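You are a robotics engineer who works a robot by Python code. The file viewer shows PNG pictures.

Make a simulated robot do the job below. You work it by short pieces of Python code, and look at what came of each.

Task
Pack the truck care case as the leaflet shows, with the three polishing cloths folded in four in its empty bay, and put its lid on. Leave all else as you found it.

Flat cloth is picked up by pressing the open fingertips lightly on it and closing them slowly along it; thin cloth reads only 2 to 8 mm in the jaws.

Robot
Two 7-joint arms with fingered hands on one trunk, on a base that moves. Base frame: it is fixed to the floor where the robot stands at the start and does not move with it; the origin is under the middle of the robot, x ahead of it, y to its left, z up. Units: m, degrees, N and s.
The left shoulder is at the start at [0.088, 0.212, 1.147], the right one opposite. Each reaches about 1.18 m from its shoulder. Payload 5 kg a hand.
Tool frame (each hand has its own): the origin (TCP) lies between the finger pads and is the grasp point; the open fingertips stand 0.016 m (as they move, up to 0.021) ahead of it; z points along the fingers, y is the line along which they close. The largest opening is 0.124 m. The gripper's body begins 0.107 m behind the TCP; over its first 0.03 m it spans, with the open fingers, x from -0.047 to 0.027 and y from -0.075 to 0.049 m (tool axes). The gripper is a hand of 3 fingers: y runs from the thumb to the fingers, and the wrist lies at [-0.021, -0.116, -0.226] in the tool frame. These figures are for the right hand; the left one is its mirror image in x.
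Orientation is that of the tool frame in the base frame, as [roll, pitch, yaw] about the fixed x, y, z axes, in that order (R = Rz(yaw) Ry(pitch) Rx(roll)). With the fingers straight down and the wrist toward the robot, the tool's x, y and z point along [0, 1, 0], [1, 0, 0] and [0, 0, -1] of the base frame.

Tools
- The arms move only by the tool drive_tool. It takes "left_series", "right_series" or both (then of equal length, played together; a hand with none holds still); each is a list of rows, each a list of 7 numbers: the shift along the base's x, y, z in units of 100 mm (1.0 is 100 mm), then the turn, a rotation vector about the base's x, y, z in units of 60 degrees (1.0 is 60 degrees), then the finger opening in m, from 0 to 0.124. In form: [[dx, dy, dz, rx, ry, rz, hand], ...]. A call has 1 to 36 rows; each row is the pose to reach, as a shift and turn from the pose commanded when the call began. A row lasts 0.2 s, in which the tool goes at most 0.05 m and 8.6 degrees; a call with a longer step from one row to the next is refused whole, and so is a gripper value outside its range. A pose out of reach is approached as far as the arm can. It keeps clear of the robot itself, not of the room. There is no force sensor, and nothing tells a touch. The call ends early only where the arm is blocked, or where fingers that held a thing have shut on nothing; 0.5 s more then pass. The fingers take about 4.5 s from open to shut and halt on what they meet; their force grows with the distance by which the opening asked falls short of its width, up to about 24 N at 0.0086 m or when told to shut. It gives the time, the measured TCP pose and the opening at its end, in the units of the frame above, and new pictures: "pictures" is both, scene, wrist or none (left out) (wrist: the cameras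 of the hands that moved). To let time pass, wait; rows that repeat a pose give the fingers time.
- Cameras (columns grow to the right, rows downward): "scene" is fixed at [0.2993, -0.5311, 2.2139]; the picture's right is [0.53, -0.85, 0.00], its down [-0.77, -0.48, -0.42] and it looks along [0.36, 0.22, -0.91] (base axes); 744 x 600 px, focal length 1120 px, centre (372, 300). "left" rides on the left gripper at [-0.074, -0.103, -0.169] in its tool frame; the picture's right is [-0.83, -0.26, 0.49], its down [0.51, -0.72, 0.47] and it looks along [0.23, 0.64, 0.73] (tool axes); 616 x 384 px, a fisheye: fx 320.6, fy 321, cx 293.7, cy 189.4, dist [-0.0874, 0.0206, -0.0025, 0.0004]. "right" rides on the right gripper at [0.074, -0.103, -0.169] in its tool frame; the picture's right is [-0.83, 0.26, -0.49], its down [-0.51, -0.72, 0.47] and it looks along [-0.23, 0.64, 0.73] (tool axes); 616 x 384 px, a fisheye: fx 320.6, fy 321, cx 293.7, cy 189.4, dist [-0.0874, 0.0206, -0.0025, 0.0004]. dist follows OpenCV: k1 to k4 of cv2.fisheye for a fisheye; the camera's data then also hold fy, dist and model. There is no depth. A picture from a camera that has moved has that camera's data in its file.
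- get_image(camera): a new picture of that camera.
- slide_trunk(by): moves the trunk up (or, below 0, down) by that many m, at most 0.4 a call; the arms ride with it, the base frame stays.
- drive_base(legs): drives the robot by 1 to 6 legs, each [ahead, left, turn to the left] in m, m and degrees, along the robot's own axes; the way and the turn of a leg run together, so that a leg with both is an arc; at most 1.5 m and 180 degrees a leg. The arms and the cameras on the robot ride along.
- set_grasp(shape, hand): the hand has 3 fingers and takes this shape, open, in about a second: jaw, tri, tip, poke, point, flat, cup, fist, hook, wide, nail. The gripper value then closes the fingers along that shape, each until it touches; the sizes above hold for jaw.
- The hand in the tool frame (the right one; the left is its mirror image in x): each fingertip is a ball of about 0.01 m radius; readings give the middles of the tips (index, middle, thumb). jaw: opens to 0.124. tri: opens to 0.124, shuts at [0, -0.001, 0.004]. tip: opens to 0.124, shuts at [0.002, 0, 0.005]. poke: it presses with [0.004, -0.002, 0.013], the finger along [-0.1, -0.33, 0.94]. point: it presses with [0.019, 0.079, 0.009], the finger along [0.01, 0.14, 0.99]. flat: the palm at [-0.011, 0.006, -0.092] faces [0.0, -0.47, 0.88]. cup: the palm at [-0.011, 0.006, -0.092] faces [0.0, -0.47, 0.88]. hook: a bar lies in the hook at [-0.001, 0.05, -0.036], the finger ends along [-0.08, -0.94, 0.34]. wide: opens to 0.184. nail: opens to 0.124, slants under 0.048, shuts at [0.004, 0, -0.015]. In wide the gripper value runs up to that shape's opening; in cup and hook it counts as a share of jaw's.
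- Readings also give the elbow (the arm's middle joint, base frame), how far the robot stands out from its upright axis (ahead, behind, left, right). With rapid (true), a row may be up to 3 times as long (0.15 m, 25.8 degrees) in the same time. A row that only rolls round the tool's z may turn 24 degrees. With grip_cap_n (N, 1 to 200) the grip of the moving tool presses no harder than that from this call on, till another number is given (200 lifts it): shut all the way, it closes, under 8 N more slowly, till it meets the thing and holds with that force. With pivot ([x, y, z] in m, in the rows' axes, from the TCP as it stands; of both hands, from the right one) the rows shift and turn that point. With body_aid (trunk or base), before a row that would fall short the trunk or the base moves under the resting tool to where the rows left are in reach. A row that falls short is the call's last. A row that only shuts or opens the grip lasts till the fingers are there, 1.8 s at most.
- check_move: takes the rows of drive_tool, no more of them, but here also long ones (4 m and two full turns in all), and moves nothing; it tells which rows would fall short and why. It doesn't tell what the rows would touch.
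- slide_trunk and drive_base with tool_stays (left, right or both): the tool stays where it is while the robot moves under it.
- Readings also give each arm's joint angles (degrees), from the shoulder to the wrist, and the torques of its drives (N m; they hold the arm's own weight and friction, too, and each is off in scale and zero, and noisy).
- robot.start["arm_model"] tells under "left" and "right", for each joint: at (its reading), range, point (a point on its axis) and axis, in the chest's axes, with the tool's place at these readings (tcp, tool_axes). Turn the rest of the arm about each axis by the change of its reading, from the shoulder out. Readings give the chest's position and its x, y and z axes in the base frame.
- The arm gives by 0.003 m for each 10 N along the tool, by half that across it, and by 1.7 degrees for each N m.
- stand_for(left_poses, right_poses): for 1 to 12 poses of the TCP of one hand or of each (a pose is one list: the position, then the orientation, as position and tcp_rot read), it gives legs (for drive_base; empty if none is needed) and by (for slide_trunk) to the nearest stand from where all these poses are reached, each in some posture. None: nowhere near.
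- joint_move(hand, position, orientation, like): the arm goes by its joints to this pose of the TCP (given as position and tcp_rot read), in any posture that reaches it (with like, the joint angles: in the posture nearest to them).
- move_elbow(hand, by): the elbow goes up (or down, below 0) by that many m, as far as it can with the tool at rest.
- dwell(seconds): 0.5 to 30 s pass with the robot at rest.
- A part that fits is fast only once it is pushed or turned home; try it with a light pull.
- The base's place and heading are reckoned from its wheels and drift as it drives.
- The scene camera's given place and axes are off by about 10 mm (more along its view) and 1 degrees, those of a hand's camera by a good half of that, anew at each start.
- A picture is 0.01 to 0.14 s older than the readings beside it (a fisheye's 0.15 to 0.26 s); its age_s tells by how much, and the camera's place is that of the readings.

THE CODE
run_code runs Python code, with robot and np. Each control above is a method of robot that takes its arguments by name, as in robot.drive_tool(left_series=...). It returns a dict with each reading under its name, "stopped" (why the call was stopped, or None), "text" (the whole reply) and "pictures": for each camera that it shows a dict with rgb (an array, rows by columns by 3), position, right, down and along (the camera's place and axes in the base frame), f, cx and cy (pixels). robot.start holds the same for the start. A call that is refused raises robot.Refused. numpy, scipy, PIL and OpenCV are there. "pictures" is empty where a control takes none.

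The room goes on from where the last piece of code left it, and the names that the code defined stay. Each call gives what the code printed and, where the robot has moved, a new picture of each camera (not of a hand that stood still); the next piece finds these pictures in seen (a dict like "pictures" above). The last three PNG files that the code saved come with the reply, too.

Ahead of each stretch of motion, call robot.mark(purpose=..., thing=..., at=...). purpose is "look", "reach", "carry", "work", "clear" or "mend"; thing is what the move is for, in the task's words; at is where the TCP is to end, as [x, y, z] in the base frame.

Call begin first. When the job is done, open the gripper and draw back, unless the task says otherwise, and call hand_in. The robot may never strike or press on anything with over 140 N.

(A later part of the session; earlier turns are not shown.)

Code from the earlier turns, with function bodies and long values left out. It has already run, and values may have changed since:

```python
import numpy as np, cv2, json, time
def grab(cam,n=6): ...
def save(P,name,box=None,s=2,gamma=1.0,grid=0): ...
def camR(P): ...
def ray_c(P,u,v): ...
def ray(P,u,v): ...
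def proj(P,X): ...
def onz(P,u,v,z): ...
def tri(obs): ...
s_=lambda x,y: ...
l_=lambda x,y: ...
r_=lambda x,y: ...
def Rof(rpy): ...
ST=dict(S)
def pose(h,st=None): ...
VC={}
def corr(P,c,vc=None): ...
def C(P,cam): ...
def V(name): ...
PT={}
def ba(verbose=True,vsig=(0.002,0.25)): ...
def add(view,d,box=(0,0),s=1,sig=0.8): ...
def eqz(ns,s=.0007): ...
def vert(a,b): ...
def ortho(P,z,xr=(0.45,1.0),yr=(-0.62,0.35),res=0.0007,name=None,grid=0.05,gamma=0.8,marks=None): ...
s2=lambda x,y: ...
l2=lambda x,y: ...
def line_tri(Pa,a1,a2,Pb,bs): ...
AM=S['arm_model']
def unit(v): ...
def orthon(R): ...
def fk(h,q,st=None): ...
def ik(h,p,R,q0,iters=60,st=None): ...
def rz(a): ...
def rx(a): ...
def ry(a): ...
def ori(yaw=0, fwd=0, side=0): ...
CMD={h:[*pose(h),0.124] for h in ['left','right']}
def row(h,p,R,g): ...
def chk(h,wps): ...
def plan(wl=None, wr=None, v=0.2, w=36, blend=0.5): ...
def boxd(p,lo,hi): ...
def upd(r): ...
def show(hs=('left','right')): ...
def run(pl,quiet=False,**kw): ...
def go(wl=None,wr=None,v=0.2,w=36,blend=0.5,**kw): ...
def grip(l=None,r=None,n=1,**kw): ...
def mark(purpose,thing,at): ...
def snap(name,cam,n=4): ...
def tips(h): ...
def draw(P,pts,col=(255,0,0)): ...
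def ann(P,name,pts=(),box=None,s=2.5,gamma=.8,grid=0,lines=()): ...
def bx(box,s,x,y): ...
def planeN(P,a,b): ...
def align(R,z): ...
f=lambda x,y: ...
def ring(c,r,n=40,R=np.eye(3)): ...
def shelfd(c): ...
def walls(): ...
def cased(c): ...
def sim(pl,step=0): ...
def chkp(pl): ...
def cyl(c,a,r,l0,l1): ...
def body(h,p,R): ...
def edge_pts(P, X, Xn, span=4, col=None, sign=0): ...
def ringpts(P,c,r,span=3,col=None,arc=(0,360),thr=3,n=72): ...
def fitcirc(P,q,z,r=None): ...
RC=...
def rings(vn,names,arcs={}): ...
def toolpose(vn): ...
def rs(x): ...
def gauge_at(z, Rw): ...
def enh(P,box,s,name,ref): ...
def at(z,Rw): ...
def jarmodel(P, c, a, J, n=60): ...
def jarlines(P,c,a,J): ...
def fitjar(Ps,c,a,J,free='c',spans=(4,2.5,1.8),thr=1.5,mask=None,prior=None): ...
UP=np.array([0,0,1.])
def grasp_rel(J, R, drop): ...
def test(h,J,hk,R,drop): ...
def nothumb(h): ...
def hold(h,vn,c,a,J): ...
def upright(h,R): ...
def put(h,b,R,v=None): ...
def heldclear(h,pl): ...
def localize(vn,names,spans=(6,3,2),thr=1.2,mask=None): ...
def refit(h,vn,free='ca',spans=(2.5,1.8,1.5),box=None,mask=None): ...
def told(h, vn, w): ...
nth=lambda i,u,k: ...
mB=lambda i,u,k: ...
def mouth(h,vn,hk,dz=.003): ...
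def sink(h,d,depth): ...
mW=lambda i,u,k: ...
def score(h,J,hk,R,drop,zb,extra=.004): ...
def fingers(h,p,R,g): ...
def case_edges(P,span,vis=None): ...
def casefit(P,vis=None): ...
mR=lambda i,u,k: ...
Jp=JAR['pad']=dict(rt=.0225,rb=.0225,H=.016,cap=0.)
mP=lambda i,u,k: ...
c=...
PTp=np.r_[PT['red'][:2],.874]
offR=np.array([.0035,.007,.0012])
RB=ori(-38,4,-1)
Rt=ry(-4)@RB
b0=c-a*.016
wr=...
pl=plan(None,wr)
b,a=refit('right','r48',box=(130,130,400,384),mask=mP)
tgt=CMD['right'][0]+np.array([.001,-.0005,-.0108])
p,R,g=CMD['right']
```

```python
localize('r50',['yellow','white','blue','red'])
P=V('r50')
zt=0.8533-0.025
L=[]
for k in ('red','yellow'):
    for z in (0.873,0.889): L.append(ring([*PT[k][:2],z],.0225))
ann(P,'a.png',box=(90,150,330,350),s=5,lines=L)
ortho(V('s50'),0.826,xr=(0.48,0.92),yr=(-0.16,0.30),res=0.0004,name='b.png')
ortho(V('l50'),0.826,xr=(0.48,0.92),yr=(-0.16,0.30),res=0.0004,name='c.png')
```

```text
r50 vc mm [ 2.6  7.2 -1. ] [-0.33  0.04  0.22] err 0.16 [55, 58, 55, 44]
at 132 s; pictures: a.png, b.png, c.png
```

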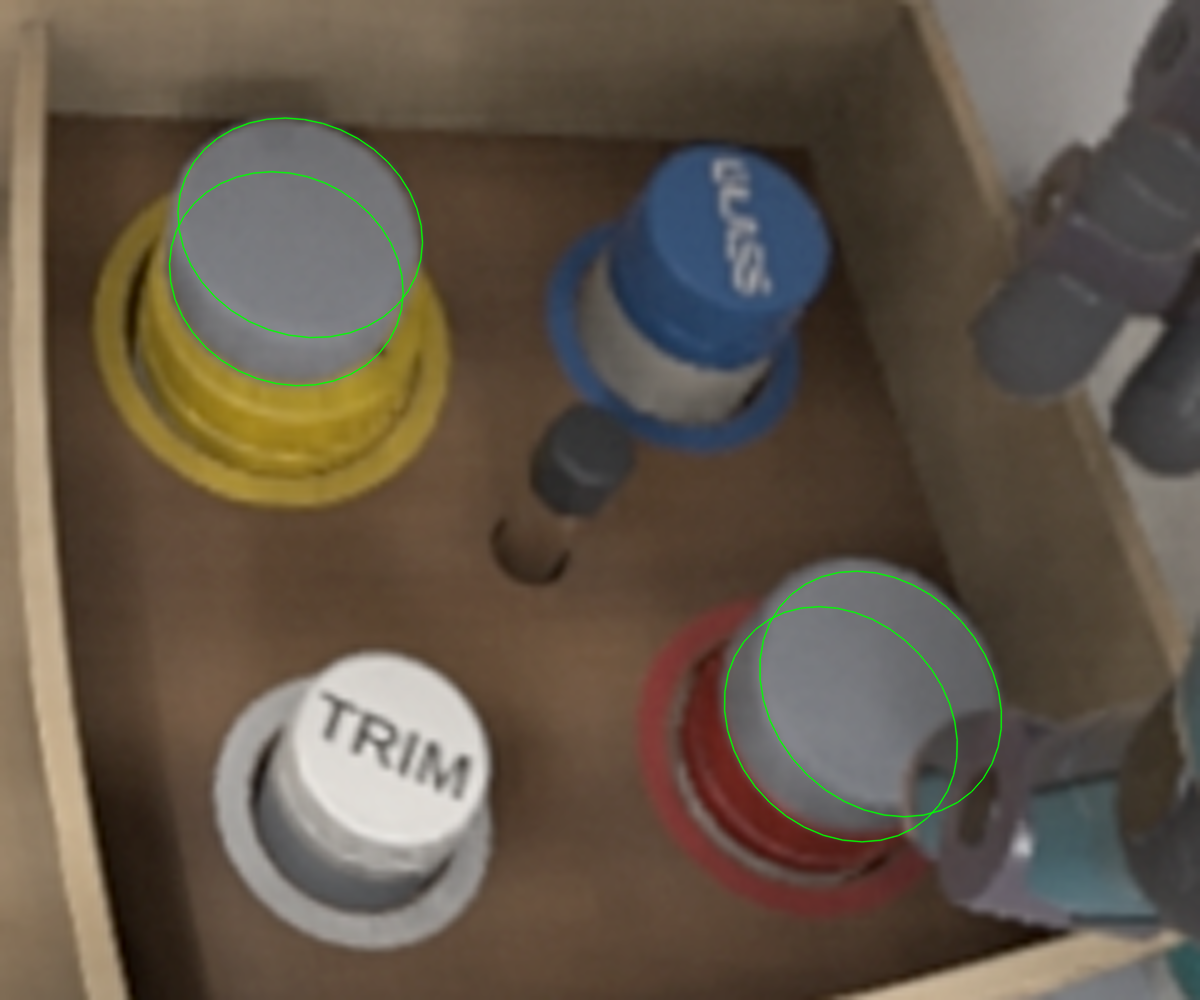

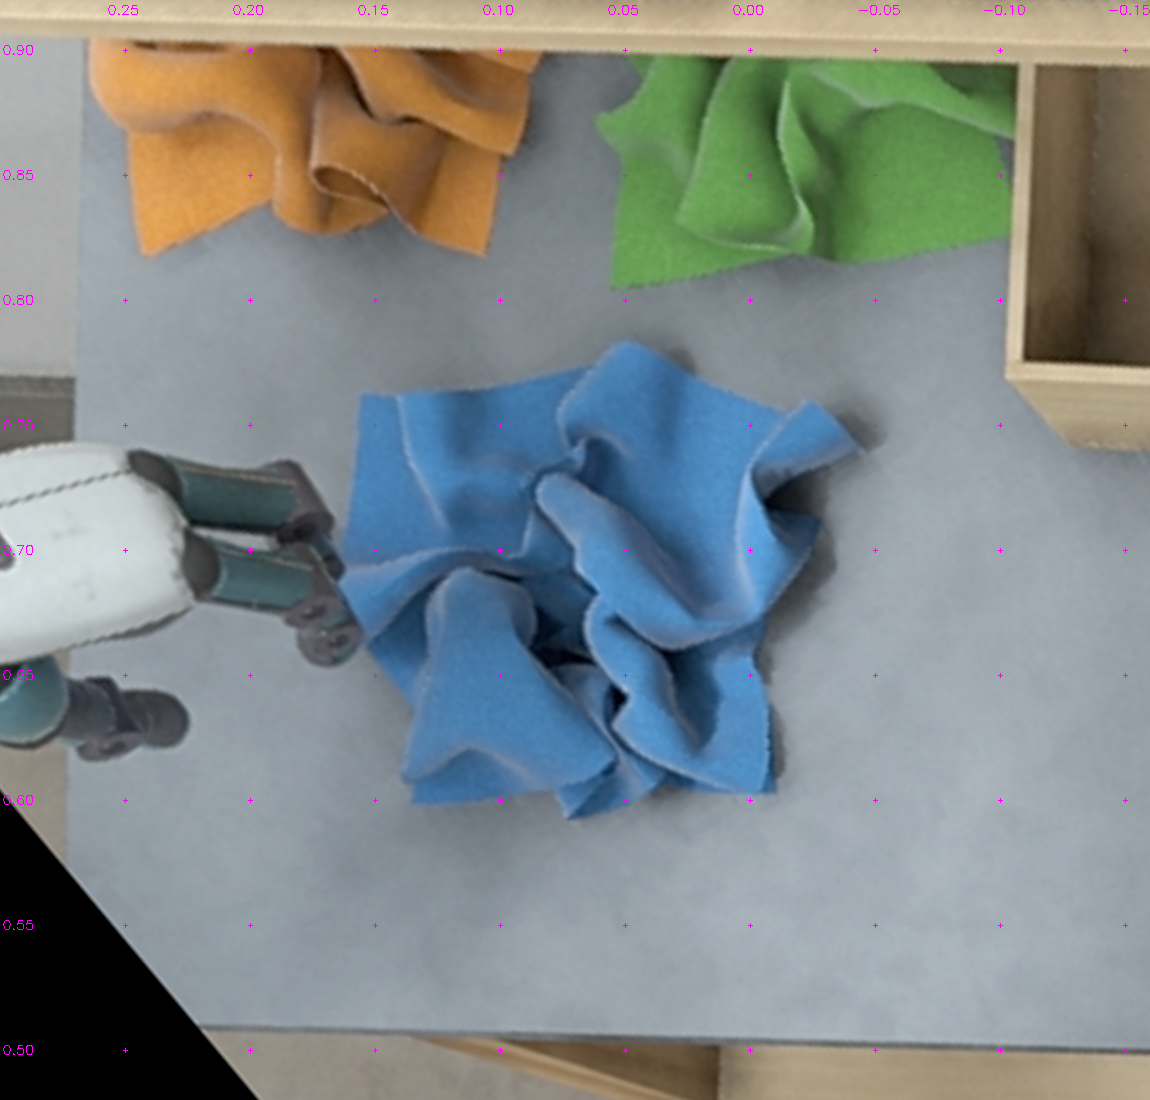

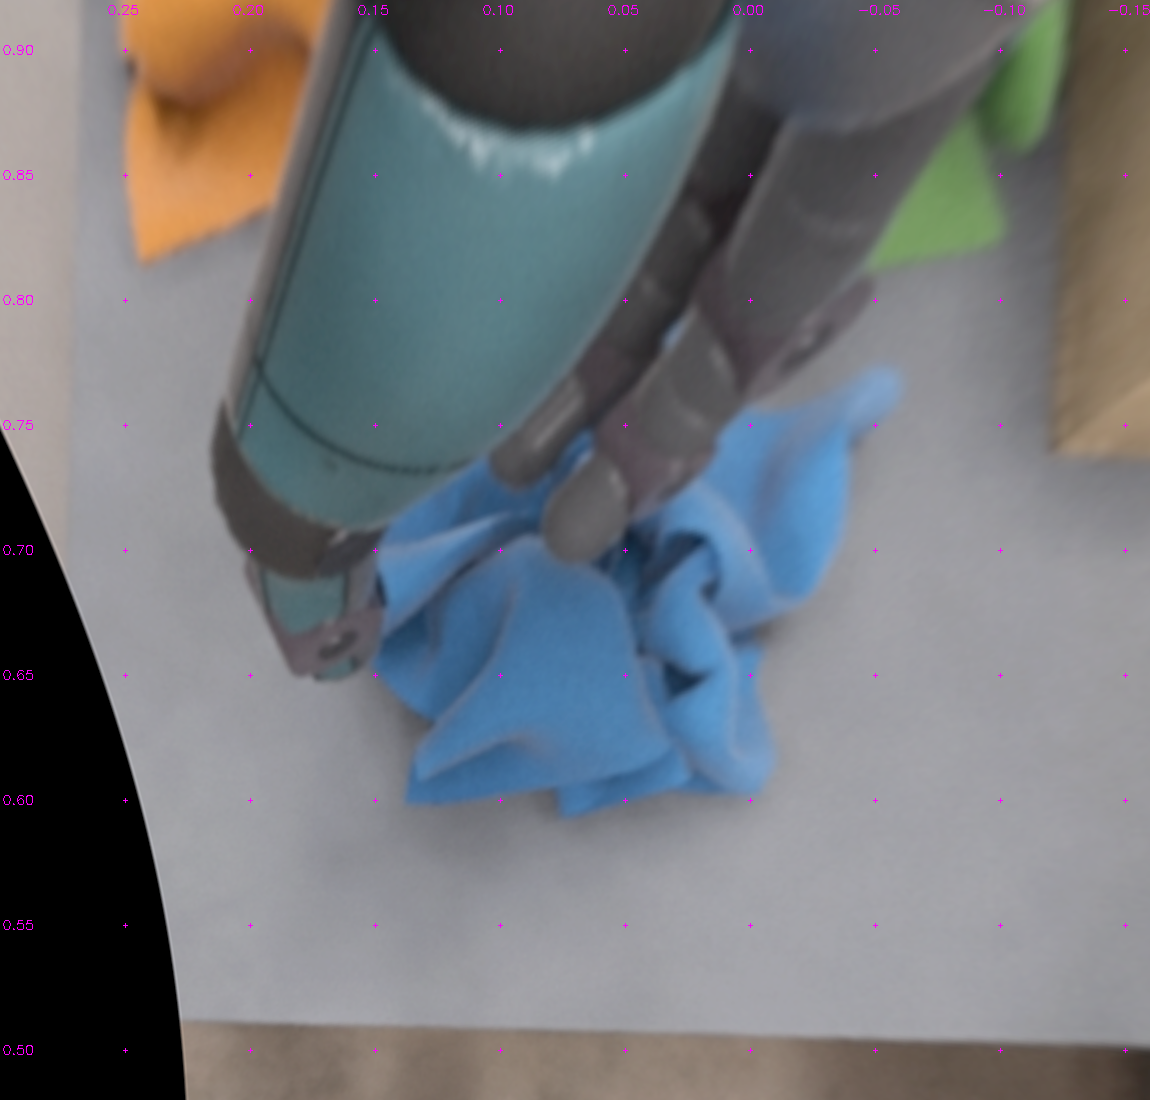

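```python
print(ST['left_fingertips'],ST['right_fingertips'])
for h in ('left','right'):
    pts=fk(h,ST[h+'_joint angles'])[2]; print(h,np.round(pts,3).tolist(),np.linalg.norm(pts[3]-pts[1]),np.linalg.norm(pts[5]-pts[3]),AM[h]['range'],ST[h+'_joint angles'])
save(V('l50'),'a.png',box=(260,110,420,300),s=6,grid=10)
save(V('s50'),'b.png',box=(80,235,270,400),s=6,grid=10)
```

```text
[[-0.0124, 0.033, 0.005], [0.0118, 0.0318, 0.0058], [0.0, -0.0336, 0.0031]] [[0.0128, 0.0328, 0.005], [-0.0121, 0.0331, 0.0043], [0.0003, -0.0331, 0.0033]]
left [[0.087, 0.128, 1.153], [0.087, 0.212, 1.153], [0.15, 0.34, 1.144], [0.331, 0.624, 1.125], [0.431, 0.519, 1.137], [0.576, 0.258, 1.165], [0.595, 0.231, 1.121]] 0.47974771285115214 0.4430556547066458 [[-66.0, 170.0], [-23.0, 147.0], [-147.0, 147.0], [2.0, 144.0], [-164.0, 164.0], [-115.0, 115.0], [-172.0, 172.0]] [114.7, 63.5, -78.8, 124.7, 85.4, -58.5, 6.9]
right [[0.087, -0.128, 1.153], [0.087, -0.212, 1.153], [0.138, -0.339, 1.11], [0.29, -0.626, 1.02], [0.419, -0.571, 1.06], [0.644, -0.399, 1.161], [0.675, -0.422, 1.122]] 0.4797833492422136 0.4430560825556615 [[-66.0, 170.0], [-23.0, 147.0], [-147.0, 147.0], [2.0, 144.0], [-164.0, 164.0], [-115.0, 115.0], [-172.0, 172.0]] [82.9, 62.5, -38.3, 110.0, 35.5, -92.8, 67.4]
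at 132 s; pictures: a.png, b.png
```

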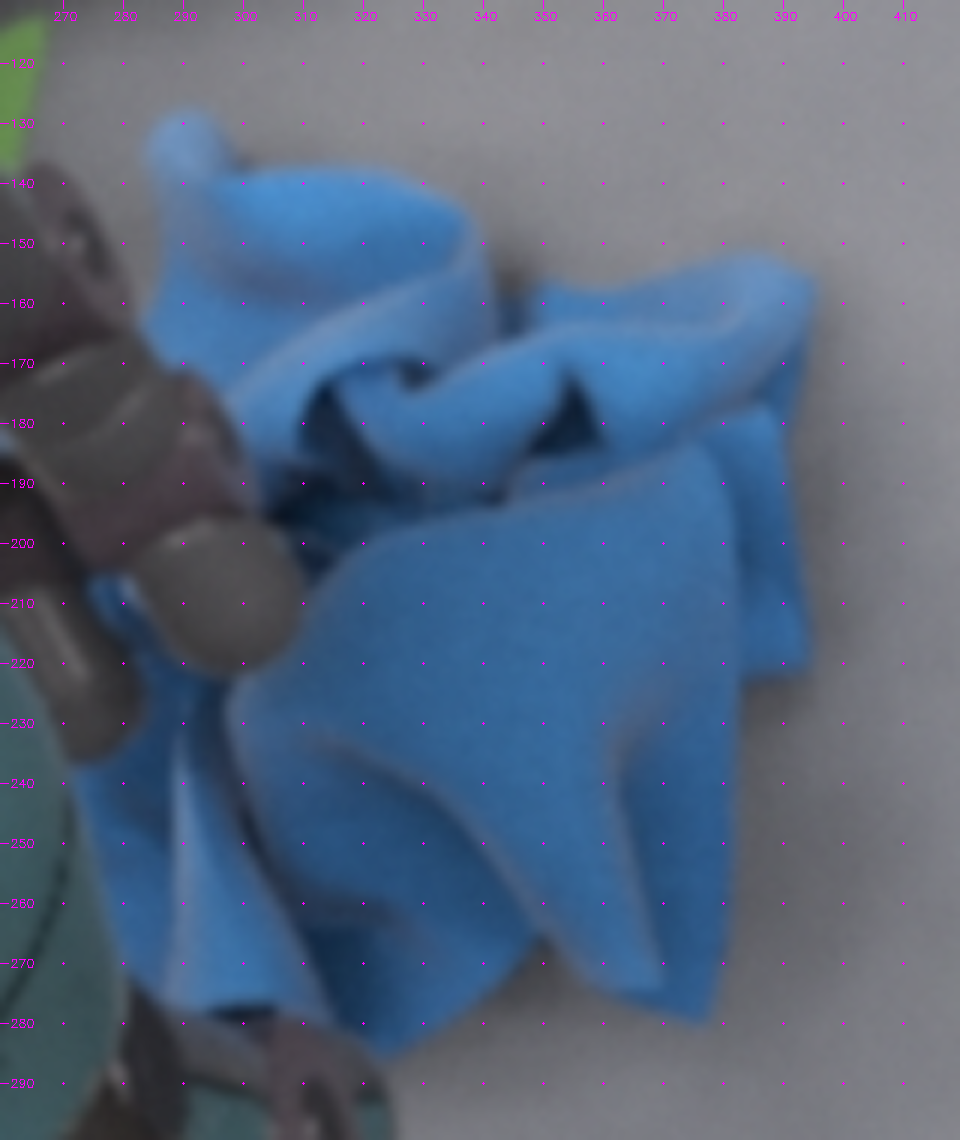

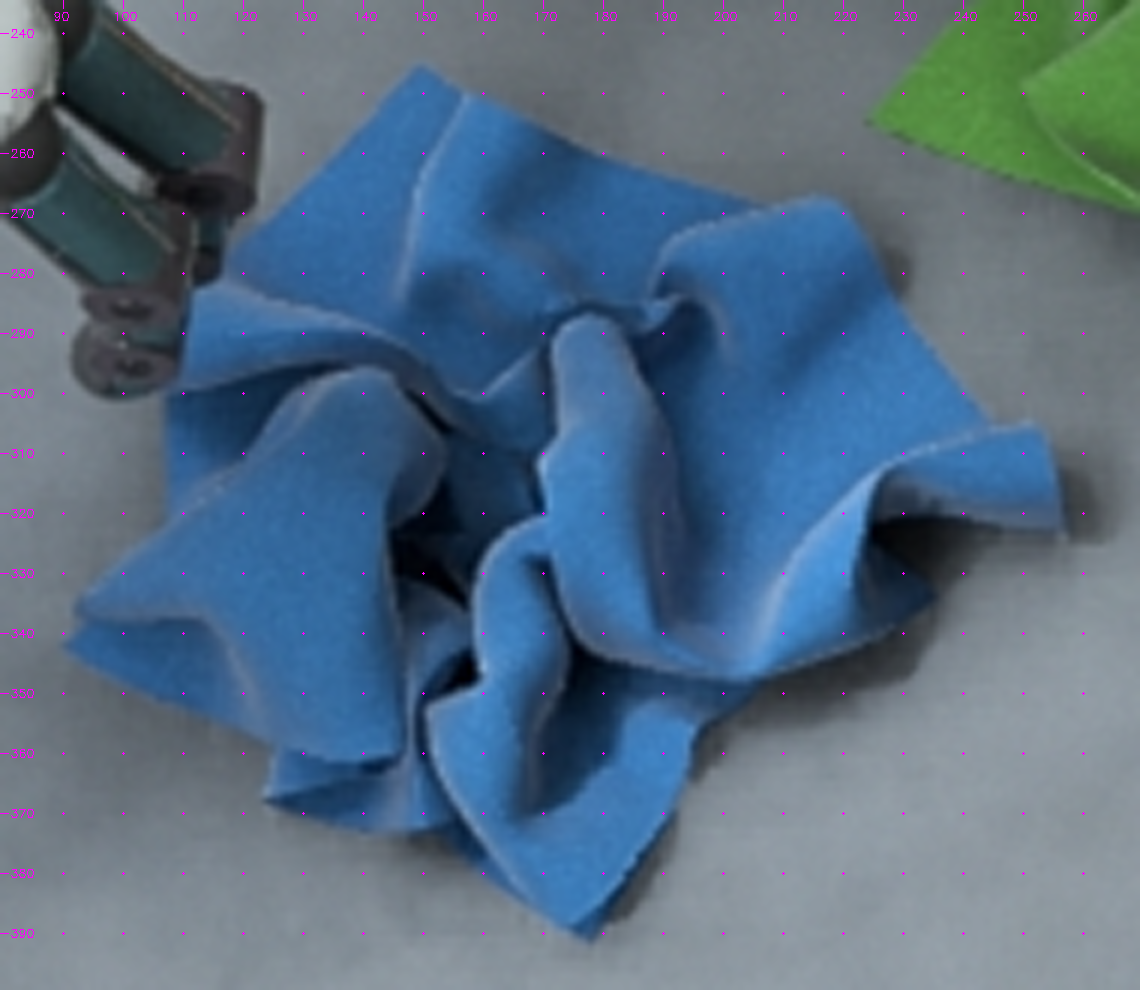

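```python
S_,L_=V('s50'),V('l50')
for n,a,b in [('NL',(90.5,342),(377,280)),('NL2',(92,336),(369,274)),('NR',(177.5,391),(395.5,156)),('pleat',(123.5,367.5),(394,221)),('roof',(146,360),(377,183)),('roofmid',(114,338),(362,236)),('rooftop',(141,297),(298,226)),('NRridge',(151,352),(355,168))]:
    X,e=tri([(S_,*a),(L_,*b)]); print(n,X.round(4),e)
RL=ori(-30); RR=ori(30)
pL=np.array([.622,.122,.837]); pR=np.array([.625,.005,.837])
U=np.array([0,0,1.])
wr=[([.70,-.38,1.0],ori(-15,5,0),.04),([.62,-.12,.97],ori(25,0,0),.04),(pR+[0,-.01,.06],RR,.04),(pR,RR,.04),([.60,-.02,.95],ori(25,20),0),([.56,-.045,1.13],ori(20,45),0),([.73,-.045,.97],ori(20,20),0),([.60,-.045,.84],ori(25,0),0)]
wl=[(None,None,None),(None,None,None),(pL+[0,.01,.06],RL,.04),(pL,RL,.04),([.60,.16,.95],ori(-25,20),0),([.56,.205,1.13],ori(-20,45),0),([.73,.205,.97],ori(-20,20),0),([.60,.205,.84],ori(-25,0),0)]
pl=plan(wl,wr); sim(pl,3)
```

```text
NL [0.6005 0.1371 0.8219] [array([-0.,  0.]), array([-0., -0.])]
NL2 [0.6058 0.1347 0.8346] [array([-0.,  0.]), array([-0.1, -0. ])]
NR [ 0.6044 -0.0071  0.8208] [array([-0. ,  0.1]), array([-0.1, -0. ])]
pleat [0.5938 0.0746 0.8238] [array([ 0.1, -0.2]), array([0.3, 0. ])]
roof [0.6117 0.0443 0.8487] [array([-0.2,  0.4]), array([-0.6, -0. ])]
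roofmid [0.6163 0.1013 0.8474] [array([ 0. , -0.1]), array([ 0.2, -0. ])]
rooftop [0.681  0.1008 0.8609] [array([ 0. , -0.4]), array([ 0.5, -0.1])]
NRridge [0.6246 0.0386 0.869 ] [array([ 1. , -3.1]), array([ 4.3, -0.2])]
left 0 [0.625 0.15  0.94 ] [115.  63. -79. 125.  85. -59.   7.] elbow [0.33 0.62 1.13] wrist [0.576 0.257 1.165] shelf 0.129 case 0.277 fing 0.250
left 3 [0.625 0.15  0.94 ] [115.  63. -79. 125.  85. -59.   7.] elbow [0.33 0.62 1.13] wrist [0.576 0.257 1.165] shelf 0.129 case 0.277 fing 0.250
left 6 [0.625 0.15  0.94 ] [115.  63. -79. 125.  85. -59.   7.] elbow [0.33 0.62 1.13] wrist [0.576 0.257 1.165] shelf 0.129 case 0.277 fing 0.250
left 9 [0.625 0.15  0.94 ] [115.  63. -79. 125.  85. -59.   7.] elbow [0.33 0.62 1.13] wrist [0.576 0.257 1.165] shelf 0.129 case 0.277 fing 0.250
left 12 [0.624 0.142 0.92 ] [114.  63. -81. 128.  73. -59.  25.] elbow [0.34 0.62 1.12] wrist [0.554 0.237 1.146] shelf 0.151 case 0.265 fing 0.240
left 15 [0.621 0.127 0.864] [109.  60. -83. 131.  54. -63.  47.] elbow [0.35 0.61 1.09] wrist [0.528 0.205 1.088] shelf 0.188 case 0.243 fing 0.228
left 18 [0.603 0.154 0.932] [107.  71. -79. 142.  41. -56.  57.] elbow [0.27 0.65 1.11] wrist [0.454 0.249 1.115] shelf 0.185 case 0.310 fing 0.285
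left 21 [0.579 0.184 1.045] [109.  82. -70. 142.  50. -42.  52.] elbow [0.19 0.68 1.14] wrist [0.441 0.318 1.188] shelf 0.167 case 0.408 fing 0.355
left 24 [0.584 0.204 1.106] [110.  86. -65. 142.  49. -38.  54.] elbow [0.16 0.69 1.15] wrist [0.427 0.343 1.223] shelf 0.159 case 0.458 fing 0.397
left 27 [0.669 0.205 1.028] [107.  75. -70. 138.  39. -50.  59.] elbow [0.24 0.67 1.12] wrist [0.478 0.297 1.169] shelf 0.086 case 0.382 fing 0.338
left 30 [0.704 0.205 0.945] [107.  69. -75. 128.  48. -54.  49.] elbow [0.29 0.64 1.1 ] wrist [0.549 0.287 1.13 ] shelf 0.114 case 0.332 fing 0.310
left 33 [0.623 0.205 0.863] [104.  70. -79. 133.  52. -58.  46.] elbow [0.27 0.65 1.09] wrist [0.513 0.277 1.081] shelf 0.206 case 0.318 fing 0.305
left 35 [0.6   0.205 0.84 ] [103.  70. -81. 134.  53. -60.  45.] elbow [0.27 0.65 1.09] wrist [0.504 0.273 1.066] shelf 0.220 case 0.320 fing 0.308
left 36 rows; clear shelf 0.081 case 0.243 fingers-case 0.228 table 0.074; ik err 0.0627; max dq 11 [103.  70. -81. 134.  53. -60.  45.]
right 0 [ 0.771 -0.461  0.957] [ 83.  63. -38. 111.  36. -93.  67.] elbow [ 0.29 -0.63  1.02] wrist [ 0.637 -0.397  1.164] shelf 0.038 case 0.111 fing 0.034
right 3 [ 0.713 -0.392  0.991] [ 83.  67. -36. 121.  48. -91.  58.] elbow [ 0.27 -0.64  1.04] wrist [ 0.576 -0.369  1.204] shelf 0.059 case 0.142 fing 0.074
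right 6 [ 0.671 -0.286  0.989] [ 85.  62. -37. 128.  54. -90.  50.] elbow [ 0.3  -0.63  1.03] wrist [ 0.543 -0.305  1.208] shelf 0.078 case 0.147 fing 0.079
right 9 [ 0.636 -0.173  0.976] [ 88.  53. -41. 132.  57. -92.  44.] elbow [ 0.35 -0.58  1.  ] wrist [ 0.528 -0.227  1.2  ] shelf 0.110 case 0.149 fing 0.090
right 12 [ 0.622 -0.067  0.937] [ 88.  43. -49. 131.  53. -92.  43.] elbow [ 0.41 -0.52  0.96] wrist [ 0.529 -0.139  1.162] shelf 0.151 case 0.139 fing 0.102
right 15 [ 0.624 -0.     0.864] [ 84.  36. -56. 128.  42. -87.  43.] elbow [ 0.42 -0.47  0.92] wrist [ 0.531 -0.078  1.088] shelf 0.179 case 0.144 fing 0.144
right 18 [ 0.604 -0.016  0.932] [ 82.  41. -52. 140.  31. -85.  50.] elbow [ 0.39 -0.5   0.92] wrist [ 0.455 -0.111  1.115] shelf 0.181 case 0.182 fing 0.156
right 21 [ 0.579 -0.033  1.045] [100.  46. -56. 140.  39. -80.  58.] elbow [ 0.42 -0.54  1.04] wrist [ 0.457 -0.13   1.208] shelf 0.161 case 0.264 fing 0.214
right 24 [ 0.584 -0.045  1.106] [112.  50. -61. 140.  40. -76.  64.] elbow [ 0.41 -0.56  1.11] wrist [ 0.45  -0.143  1.252] shelf 0.153 case 0.303 fing 0.252
right 27 [ 0.669 -0.045  1.028] [102.  50. -65. 138.  29. -75.  65.] elbow [ 0.4  -0.56  1.05] wrist [ 0.478 -0.137  1.169] shelf 0.081 case 0.209 fing 0.147
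right 30 [ 0.704 -0.045  0.945] [102.  47. -69. 128.  37. -72.  58.] elbow [ 0.42 -0.54  1.04] wrist [ 0.548 -0.127  1.13 ] shelf 0.111 case 0.126 fing 0.078
right 33 [ 0.623 -0.045  0.863] [ 98.  48. -73. 132.  43. -77.  58.] elbow [ 0.41 -0.54  1.02] wrist [ 0.513 -0.117  1.081] shelf 0.197 case 0.113 fing 0.107
right 35 [ 0.6   -0.045  0.84 ] [ 97.  48. -75. 133.  44. -78.  58.] elbow [ 0.41 -0.54  1.01] wrist [ 0.504 -0.113  1.066] shelf 0.210 case 0.124 fing 0.120
right 36 rows; clear shelf 0.038 case 0.109 fingers-case 0.034 table 0.057; ik err 0.0849; max dq 7 [ 97.  48. -75. 133.  44. -78.  58.]
 hands apart: min 0.036 at row 15, end 0.159
at 132 s; pictures: none, as the robot has not moved
```

```python
import copy
ST0=copy.deepcopy({k:v for k,v in ST.items() if k!='pictures'}); CMD0=copy.deepcopy(CMD)
d=np.array([-.15,.05,0])
ST['chest position']=(np.array(ST['chest position'])+d).tolist()
CMD['right'][0]=CMD['right'][0]+d; CMD['left'][0]=CMD['left'][0]+d
wr=[([.61,-.12,.96],ori(20,0,0),.04),(pR+[0,-.01,.06],RR,.04),(pR,RR,.04),([.60,-.02,.95],ori(25,5),0),([.54,-.045,1.13],ori(20,15),0),([.73,-.045,.97],ori(20,15),0),([.58,-.045,.84],ori(25,0),0)]
wl=[([.58,.16,.93],None,None),(pL+[0,.01,.06],RL,.04),(pL,RL,.04),([.60,.16,.95],ori(-25,5),0),([.54,.205,1.13],ori(-20,15),0),([.73,.205,.97],ori(-20,15),0),([.58,.205,.84],ori(-25,0),0)]
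pl=plan(wl,wr); sim(pl,4)
ST['chest position']=ST0['chest position']; CMD.update(CMD0)
print({k:v for k,v in ST.items() if k not in ('pictures','text')})
```

```text
left 0 [0.478 0.199 0.94 ] [115.  63. -79. 124.  85. -59.   7.] elbow [0.18 0.67 1.12] wrist [0.429 0.306 1.165] shelf 0.272 case 0.388 fing 0.367
left 4 [0.523 0.182 0.935] [115.  58. -79. 118.  85. -59.   5.] elbow [0.22 0.65 1.12] wrist [0.474 0.289 1.161] shelf 0.233 case 0.348 fing 0.327
left 8 [0.574 0.162 0.93 ] [115.  52. -80. 110.  85. -58.   4.] elbow [0.26 0.62 1.12] wrist [0.523 0.268 1.155] shelf 0.183 case 0.304 fing 0.281
left 12 [0.618 0.132 0.887] [114.  46. -83. 108.  64. -60.  34.] elbow [0.29 0.58 1.1 ] wrist [0.532 0.212 1.112] shelf 0.178 case 0.251 fing 0.231
left 16 [0.604 0.153 0.929] [115.  50. -81. 115.  60. -63.  43.] elbow [0.27 0.61 1.11] wrist [0.495 0.229 1.146] shelf 0.175 case 0.293 fing 0.275
left 20 [0.558 0.191 1.076] [124.  58. -74. 124.  64. -69.  48.] elbow [0.22 0.65 1.17] wrist [0.417 0.27  1.272] shelf 0.157 case 0.420 fing 0.381
left 24 [0.616 0.205 1.066] [121.  57. -75. 118.  60. -64.  46.] elbow [0.23 0.64 1.16] wrist [0.464 0.283 1.254] shelf 0.105 case 0.407 fing 0.365
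left 28 [0.71  0.205 0.963] [115.  51. -79. 104.  56. -54.  41.] elbow [0.27 0.61 1.11] wrist [0.562 0.283 1.155] shelf 0.093 case 0.337 fing 0.312
left 32 [0.604 0.205 0.861] [110.  55. -84. 113.  57. -58.  41.] elbow [0.24 0.63 1.09] wrist [0.499 0.275 1.081] shelf 0.220 case 0.323 fing 0.309
left 34 [0.58  0.205 0.84 ] [109.  55. -85. 115.  57. -59.  42.] elbow [0.23 0.64 1.09] wrist [0.484 0.273 1.066] shelf 0.238 case 0.327 fing 0.315
left 35 rows; clear shelf 0.075 case 0.242 fingers-case 0.227 table 0.074; ik err 0.0002; max dq 10 [109.  55. -85. 115.  57. -59.  42.]
right 0 [ 0.625 -0.409  0.954] [ 83.  62. -38. 111.  36. -92.  67.] elbow [ 0.14 -0.58  1.02] wrist [ 0.491 -0.345  1.161] shelf 0.139 case 0.140 fing 0.077
right 4 [ 0.618 -0.281  0.957] [ 86.  57. -41. 115.  44. -88.  52.] elbow [ 0.18 -0.55  1.01] wrist [ 0.483 -0.276  1.172] shelf 0.138 case 0.144 fing 0.089
right 8 [ 0.612 -0.137  0.957] [ 91.  47. -45. 113.  55. -86.  34.] elbow [ 0.24 -0.49  0.99] wrist [ 0.504 -0.19   1.182] shelf 0.141 case 0.148 fing 0.100
right 12 [ 0.624 -0.013  0.89 ] [ 90.  36. -52. 108.  51. -80.  27.] elbow [ 0.29 -0.42  0.95] wrist [ 0.533 -0.088  1.115] shelf 0.169 case 0.143 fing 0.133
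right 16 [ 0.604 -0.015  0.929] [ 90.  38. -50. 114.  49. -82.  33.] elbow [ 0.28 -0.43  0.96] wrist [ 0.495 -0.092  1.146] shelf 0.172 case 0.173 fing 0.153
right 20 [ 0.558 -0.037  1.076] [ 98.  41. -42. 124.  53. -91.  41.] elbow [ 0.29 -0.46  1.02] wrist [ 0.417 -0.116  1.272] shelf 0.152 case 0.298 fing 0.244
right 24 [ 0.616 -0.045  1.066] [ 97.  40. -43. 118.  48. -85.  38.] elbow [ 0.29 -0.45  1.01] wrist [ 0.464 -0.123  1.253] shelf 0.099 case 0.260 fing 0.199
right 28 [ 0.71  -0.045  0.963] [ 92.  36. -47. 104.  43. -73.  30.] elbow [ 0.3  -0.42  0.97] wrist [ 0.562 -0.123  1.155] shelf 0.091 case 0.139 fing 0.085
right 32 [ 0.604 -0.045  0.861] [ 85.  41. -51. 113.  46. -78.  32.] elbow [ 0.25 -0.45  0.94] wrist [ 0.499 -0.116  1.081] shelf 0.210 case 0.126 fing 0.120
right 34 [ 0.58  -0.045  0.84 ] [ 83.  42. -51. 115.  47. -79.  33.] elbow [ 0.24 -0.46  0.93] wrist [ 0.484 -0.113  1.065] shelf 0.229 case 0.140 fing 0.135
right 35 rows; clear shelf 0.070 case 0.115 fingers-case 0.077 table 0.074; ik err 0.0001; max dq 5 [ 83.  42. -51. 115.  47. -79.  33.]
 hands apart: min 0.036 at row 13, end 0.159
{'stopped': None, 'time': 131.7, 'left_position': [0.6249, 0.1504, 0.9398], 'left_tcp_rot': [180.0, 0.2, 35.1], 'left_grip_width': 0.0465, 'left_shape': 'tri', 'left_fingertips': [[-0.0124, 0.033, 0.005], [0.0118, 0.0318, 0.0058], [0.0, -0.0336, 0.0031]], 'left_joint angles': [114.7, 63.5, -78.8, 124.7, 85.4, -58.5, 6.9], 'left_joint torques': [26.75, 3.5, 20.87, -1.32, 0.04, 1.36, -0.13], 'left_elbow': [0.331, 0.624, 1.125], 'right_position': [0.7758, -0.4661, 0.9542], 'right_tcp_rot': [172.2, -1.9, 52.1], 'right_grip_width': 0.0475, 'right_shape': 'tri', 'right_fingertips': [[0.0128, 0.0328, 0.005], [-0.0121, 0.0331, 0.0043], [0.0003, -0.0331, 0.0033]], 'right_joint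 angles': [82.9, 62.5, -38.3, 110.0, 35.5, -92.8, 67.4], 'right_joint torques': [34.5, 19.53, 21.32, 2.43, -1.14, 0.9, -0.3], 'right_elbow': [0.29, -0.6259, 1.019], 'trunk travel left (down, up)': [-0.344, 0.219], 'robot x, y, heading': [-0.0036, 0.0012, -0.2], 'stands out': [0.84, 0.28, 0.7, 0.72], 'chest position': [0.0703, 0.0, 1.1635], 'chest axes': [[0.8404, 0.0, -0.542], [-0.0001, 1.0, 0.0], [0.542, 0.0001, 0.8404]], 'arm_model': {'left': {'at': [124.31, 36.46, -75.59, 118.55, 61.27, -96.38, 76.77], 'range': [[-66.0, 170.0], [-23.0, 147.0], [-147.0, 147.0], [2.0, 144.0], [-164.0, 164.0], [-115.0, 115.0], [-172.0, 172.0]], 'point': [[0.02, 0.1279, 0.0], [0.02, 0.2117, 0.0], [0.1153, 0.297, 0.065], [0.3498, 0.4681, 0.2359], [0.3733, 0.3366, 0.2944], [0.3664, 0.0459, 0.3692], [0.4181, 0.0461, 0.3504]], 'axis': [[0.0, -1.0, 0.0], [-0.5636, 0.0, 0.826], [-0.6643, -0.5943, -0.4533], [0.6681, -0.2001, -0.7167], [0.023, 0.9682, -0.2489], [-0.331, -0.2276, -0.9158], [-0.9401, -0.0047, 0.3409]], 'slides': [False, False, False, False, False, False, False], 'tcp': [0.5865, 0.0258, 0.2433], 'tool_axes': [[-0.004, 1.0, 0.0028], [0.838, 0.0018, 0.5456], [0.5456, 0.0045, -0.838]]}, 'right': {'at': [43.86, 145.79, -51.67, 134.78, 35.31, 3.66, 85.34], 'range': [[-66.0, 170.0], [-23.0, 147.0], [-147.0, 147.0], [2.0, 144.0], [-164.0, 164.0], [-115.0, 115.0], [-172.0, 172.0]], 'point': [[0.02, -0.128, 0.0], [0.02, -0.2117, 0.0], [-0.0623, -0.2924, 0.0856], [-0.2271, -0.504, 0.2893], [-0.0901, -0.5439, 0.2591], [0.1915, -0.5633, 0.1568], [0.2433, -0.5633, 0.1383]], 'axis': [[0.0, -1.0, 0.0], [-0.721, 0.0, -0.6929], [-0.573, -0.5622, 0.5963], [0.3241, 0.5128, 0.795], [0.938, -0.0645, -0.3407], [0.3358, -0.0764, 0.9388], [0.9416, -0.0008, -0.3368]], 'slides': [False, False, False, False,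 False, False, False], 'tcp': [0.4121, -0.5423, 0.0319], 'tool_axes': [[-0.0009, 1.0, -0.005], [0.8356, 0.0035, 0.5493], [0.5493, -0.0036, -0.8356]]}}, "left joints allow a turn about the tool's z of": [190.0, -150.0], 'stopped in row 6 (left hand)': 'the held thing left the tool; the commanded pose is now the measured one', 'stopped in row 7 (left hand)': 'the held thing left the tool; the commanded pose is now the measured one', "right joints allow a turn about the tool's z of": [100.0, -230.0]}
at 132 s; pictures: none, as the robot has not moved
```

```python
mark('reach','blue polishing cloth (stand for folding)',[0.625,-0.416,0.954])
r=robot.drive_base(legs=[[-0.15,0.05,0]]); upd(r); print(r['stopped'],r['robot x, y, heading'],r['chest position'],r['time'])
for h in ('left','right'):
    CMD[h]=[*pose(h),CMD[h][2]]; print(h,CMD[h][0],r[h+'_tcp_rot'])
snap('s51','scene',6); snap('r51','right',4); snap('l51','left',4)
save(V('r51'),'a.png',s=2); save(V('l51'),'b.png',s=2)
```

```text
None [-0.1522, 0.0518, 0.1] [-0.0799, 0.05, 1.1633] 133.7
left [0.4747 0.1992 0.9396] [-180.0, 0.2, 34.9]
right [ 0.6233 -0.418   0.9527] [172.0, -2.1, 51.9]
at 134 s; pictures: scene, right, left, a.png, b.png
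```

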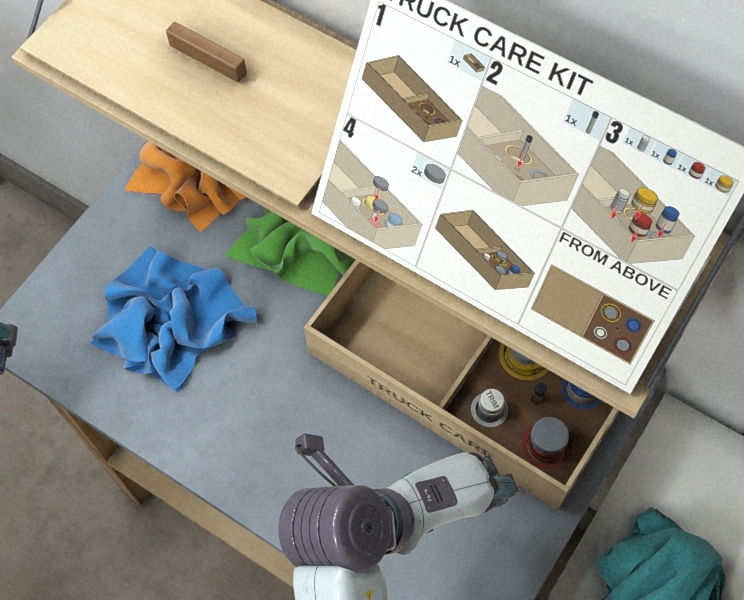

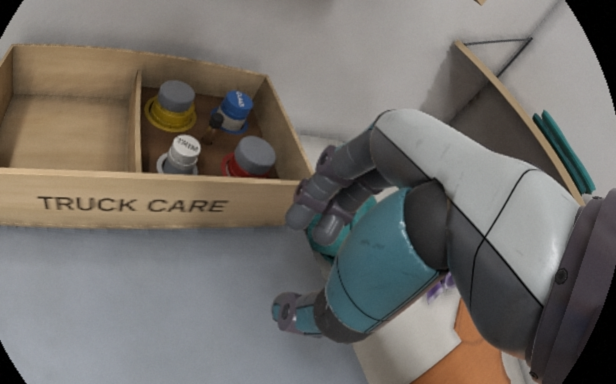

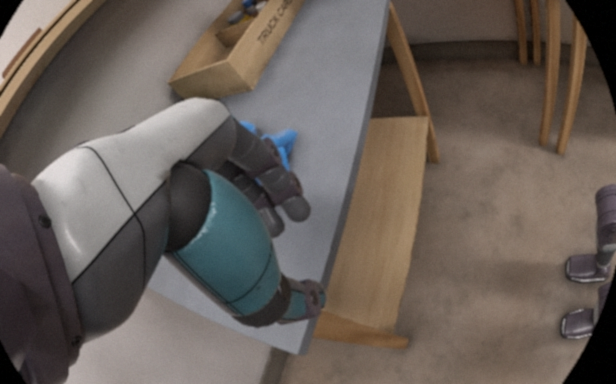

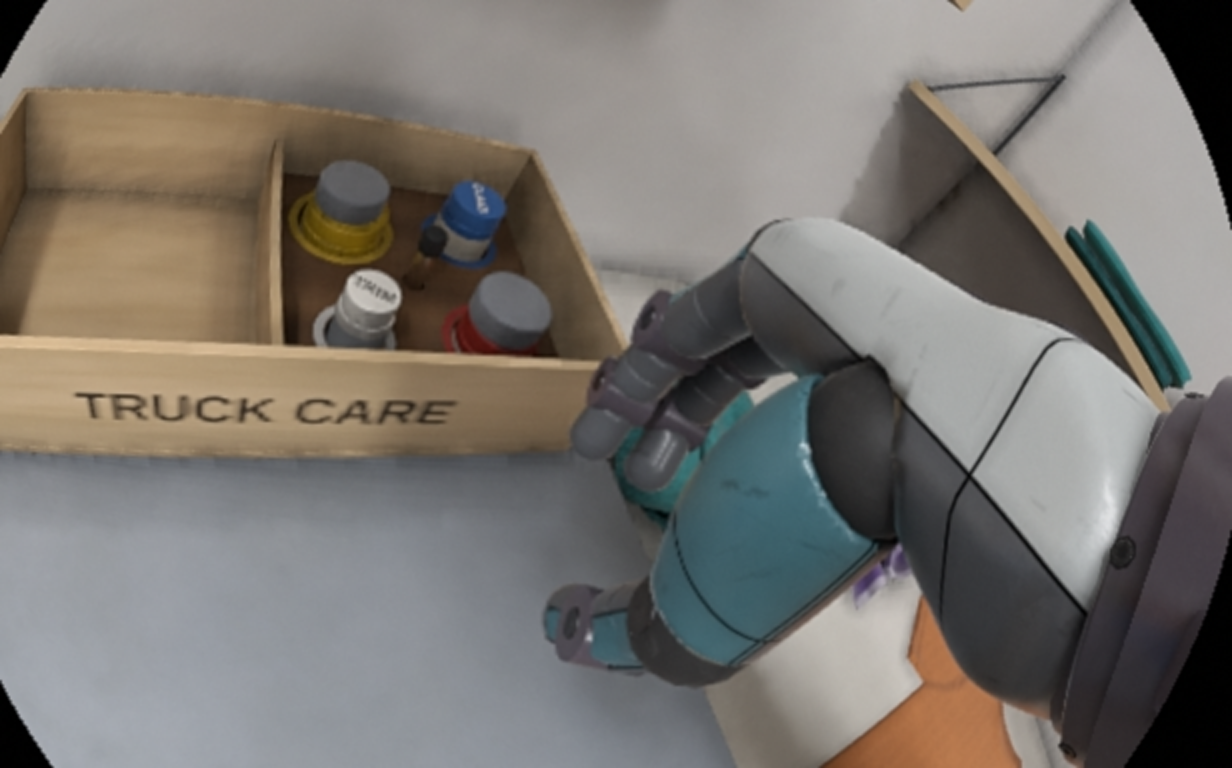

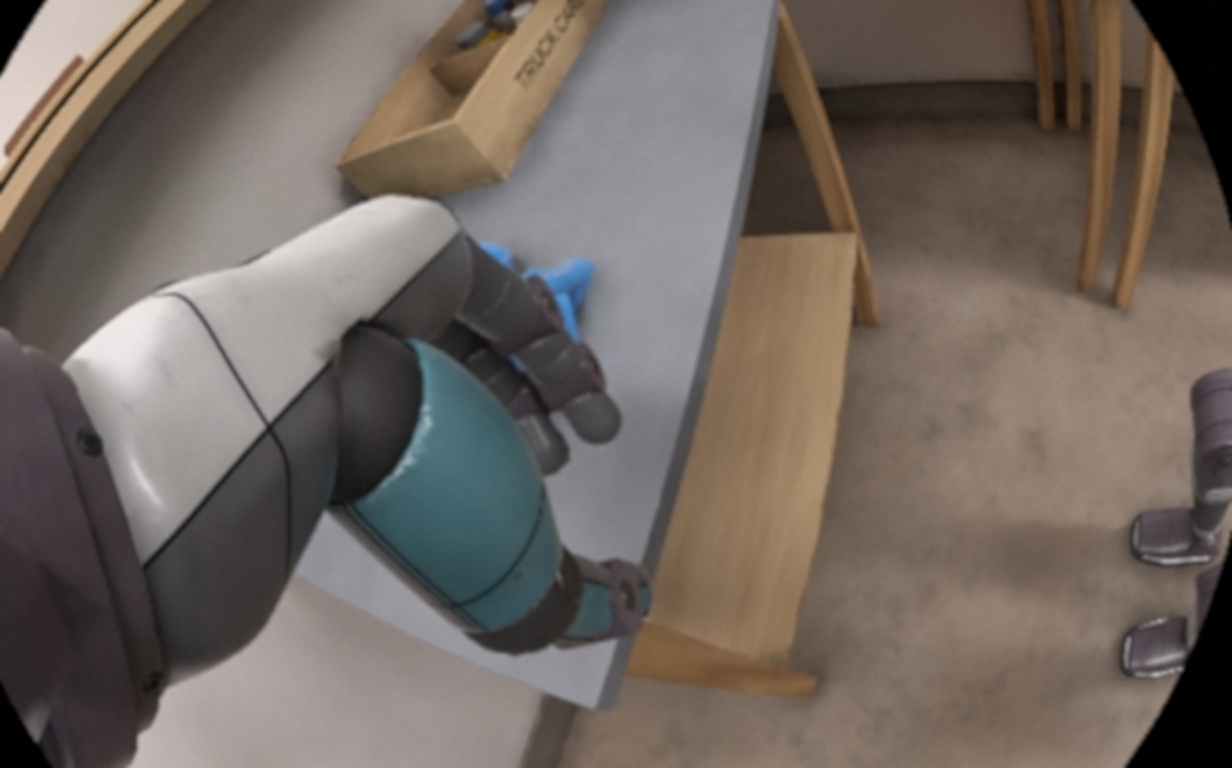

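```python
def caselines(n=30):
    ctr,ex,ey=walls(); s=np.linspace(0,1,n)[:,None]; L=[]
    c=lambda a,b,z=.9053:np.r_[(ctr+ex*a+ey*b)[:2],z]
    for a,b in ((.1005,.1946),(.0943,.1885)):
        q=[c(-a,b),c(-a,-b),c(a,-b),c(a,b)]
        for i in range(4): L.append(q[i]+s*(q[(i+1)%4]-q[i]))
    a,b=.1005,.1946
    L.append(c(-a,b,.8208)+s*(c(-a,-b,.8208)-c(-a,b,.8208))); L.append(c(-a,b,.8208)+s*(c(a,b,.8208)-c(-a,b,.8208))); L.append(c(-a,b,.8208)+s*(c(-a,b)-c(-a,b,.8208)))
    return L
VC['r51']=VC['r50'].copy()
ann(V('r51'),'a.png',box=(0,30,330,250),s=4,lines=caselines()+[ring(PT[k],RC[k][0]) for k in ('yellow','white','red','blue')])
ann(V('l51'),'b.png',box=(150,0,330,200),s=5,lines=caselines(),pts=[[0.6044,-0.0071,0.8208]])
ann(V('s51'),'c.png',box=(290,240,640,520),s=3.5,lines=caselines())
```

```text
at 134 s; pictures: a.png, b.png, c.png
```

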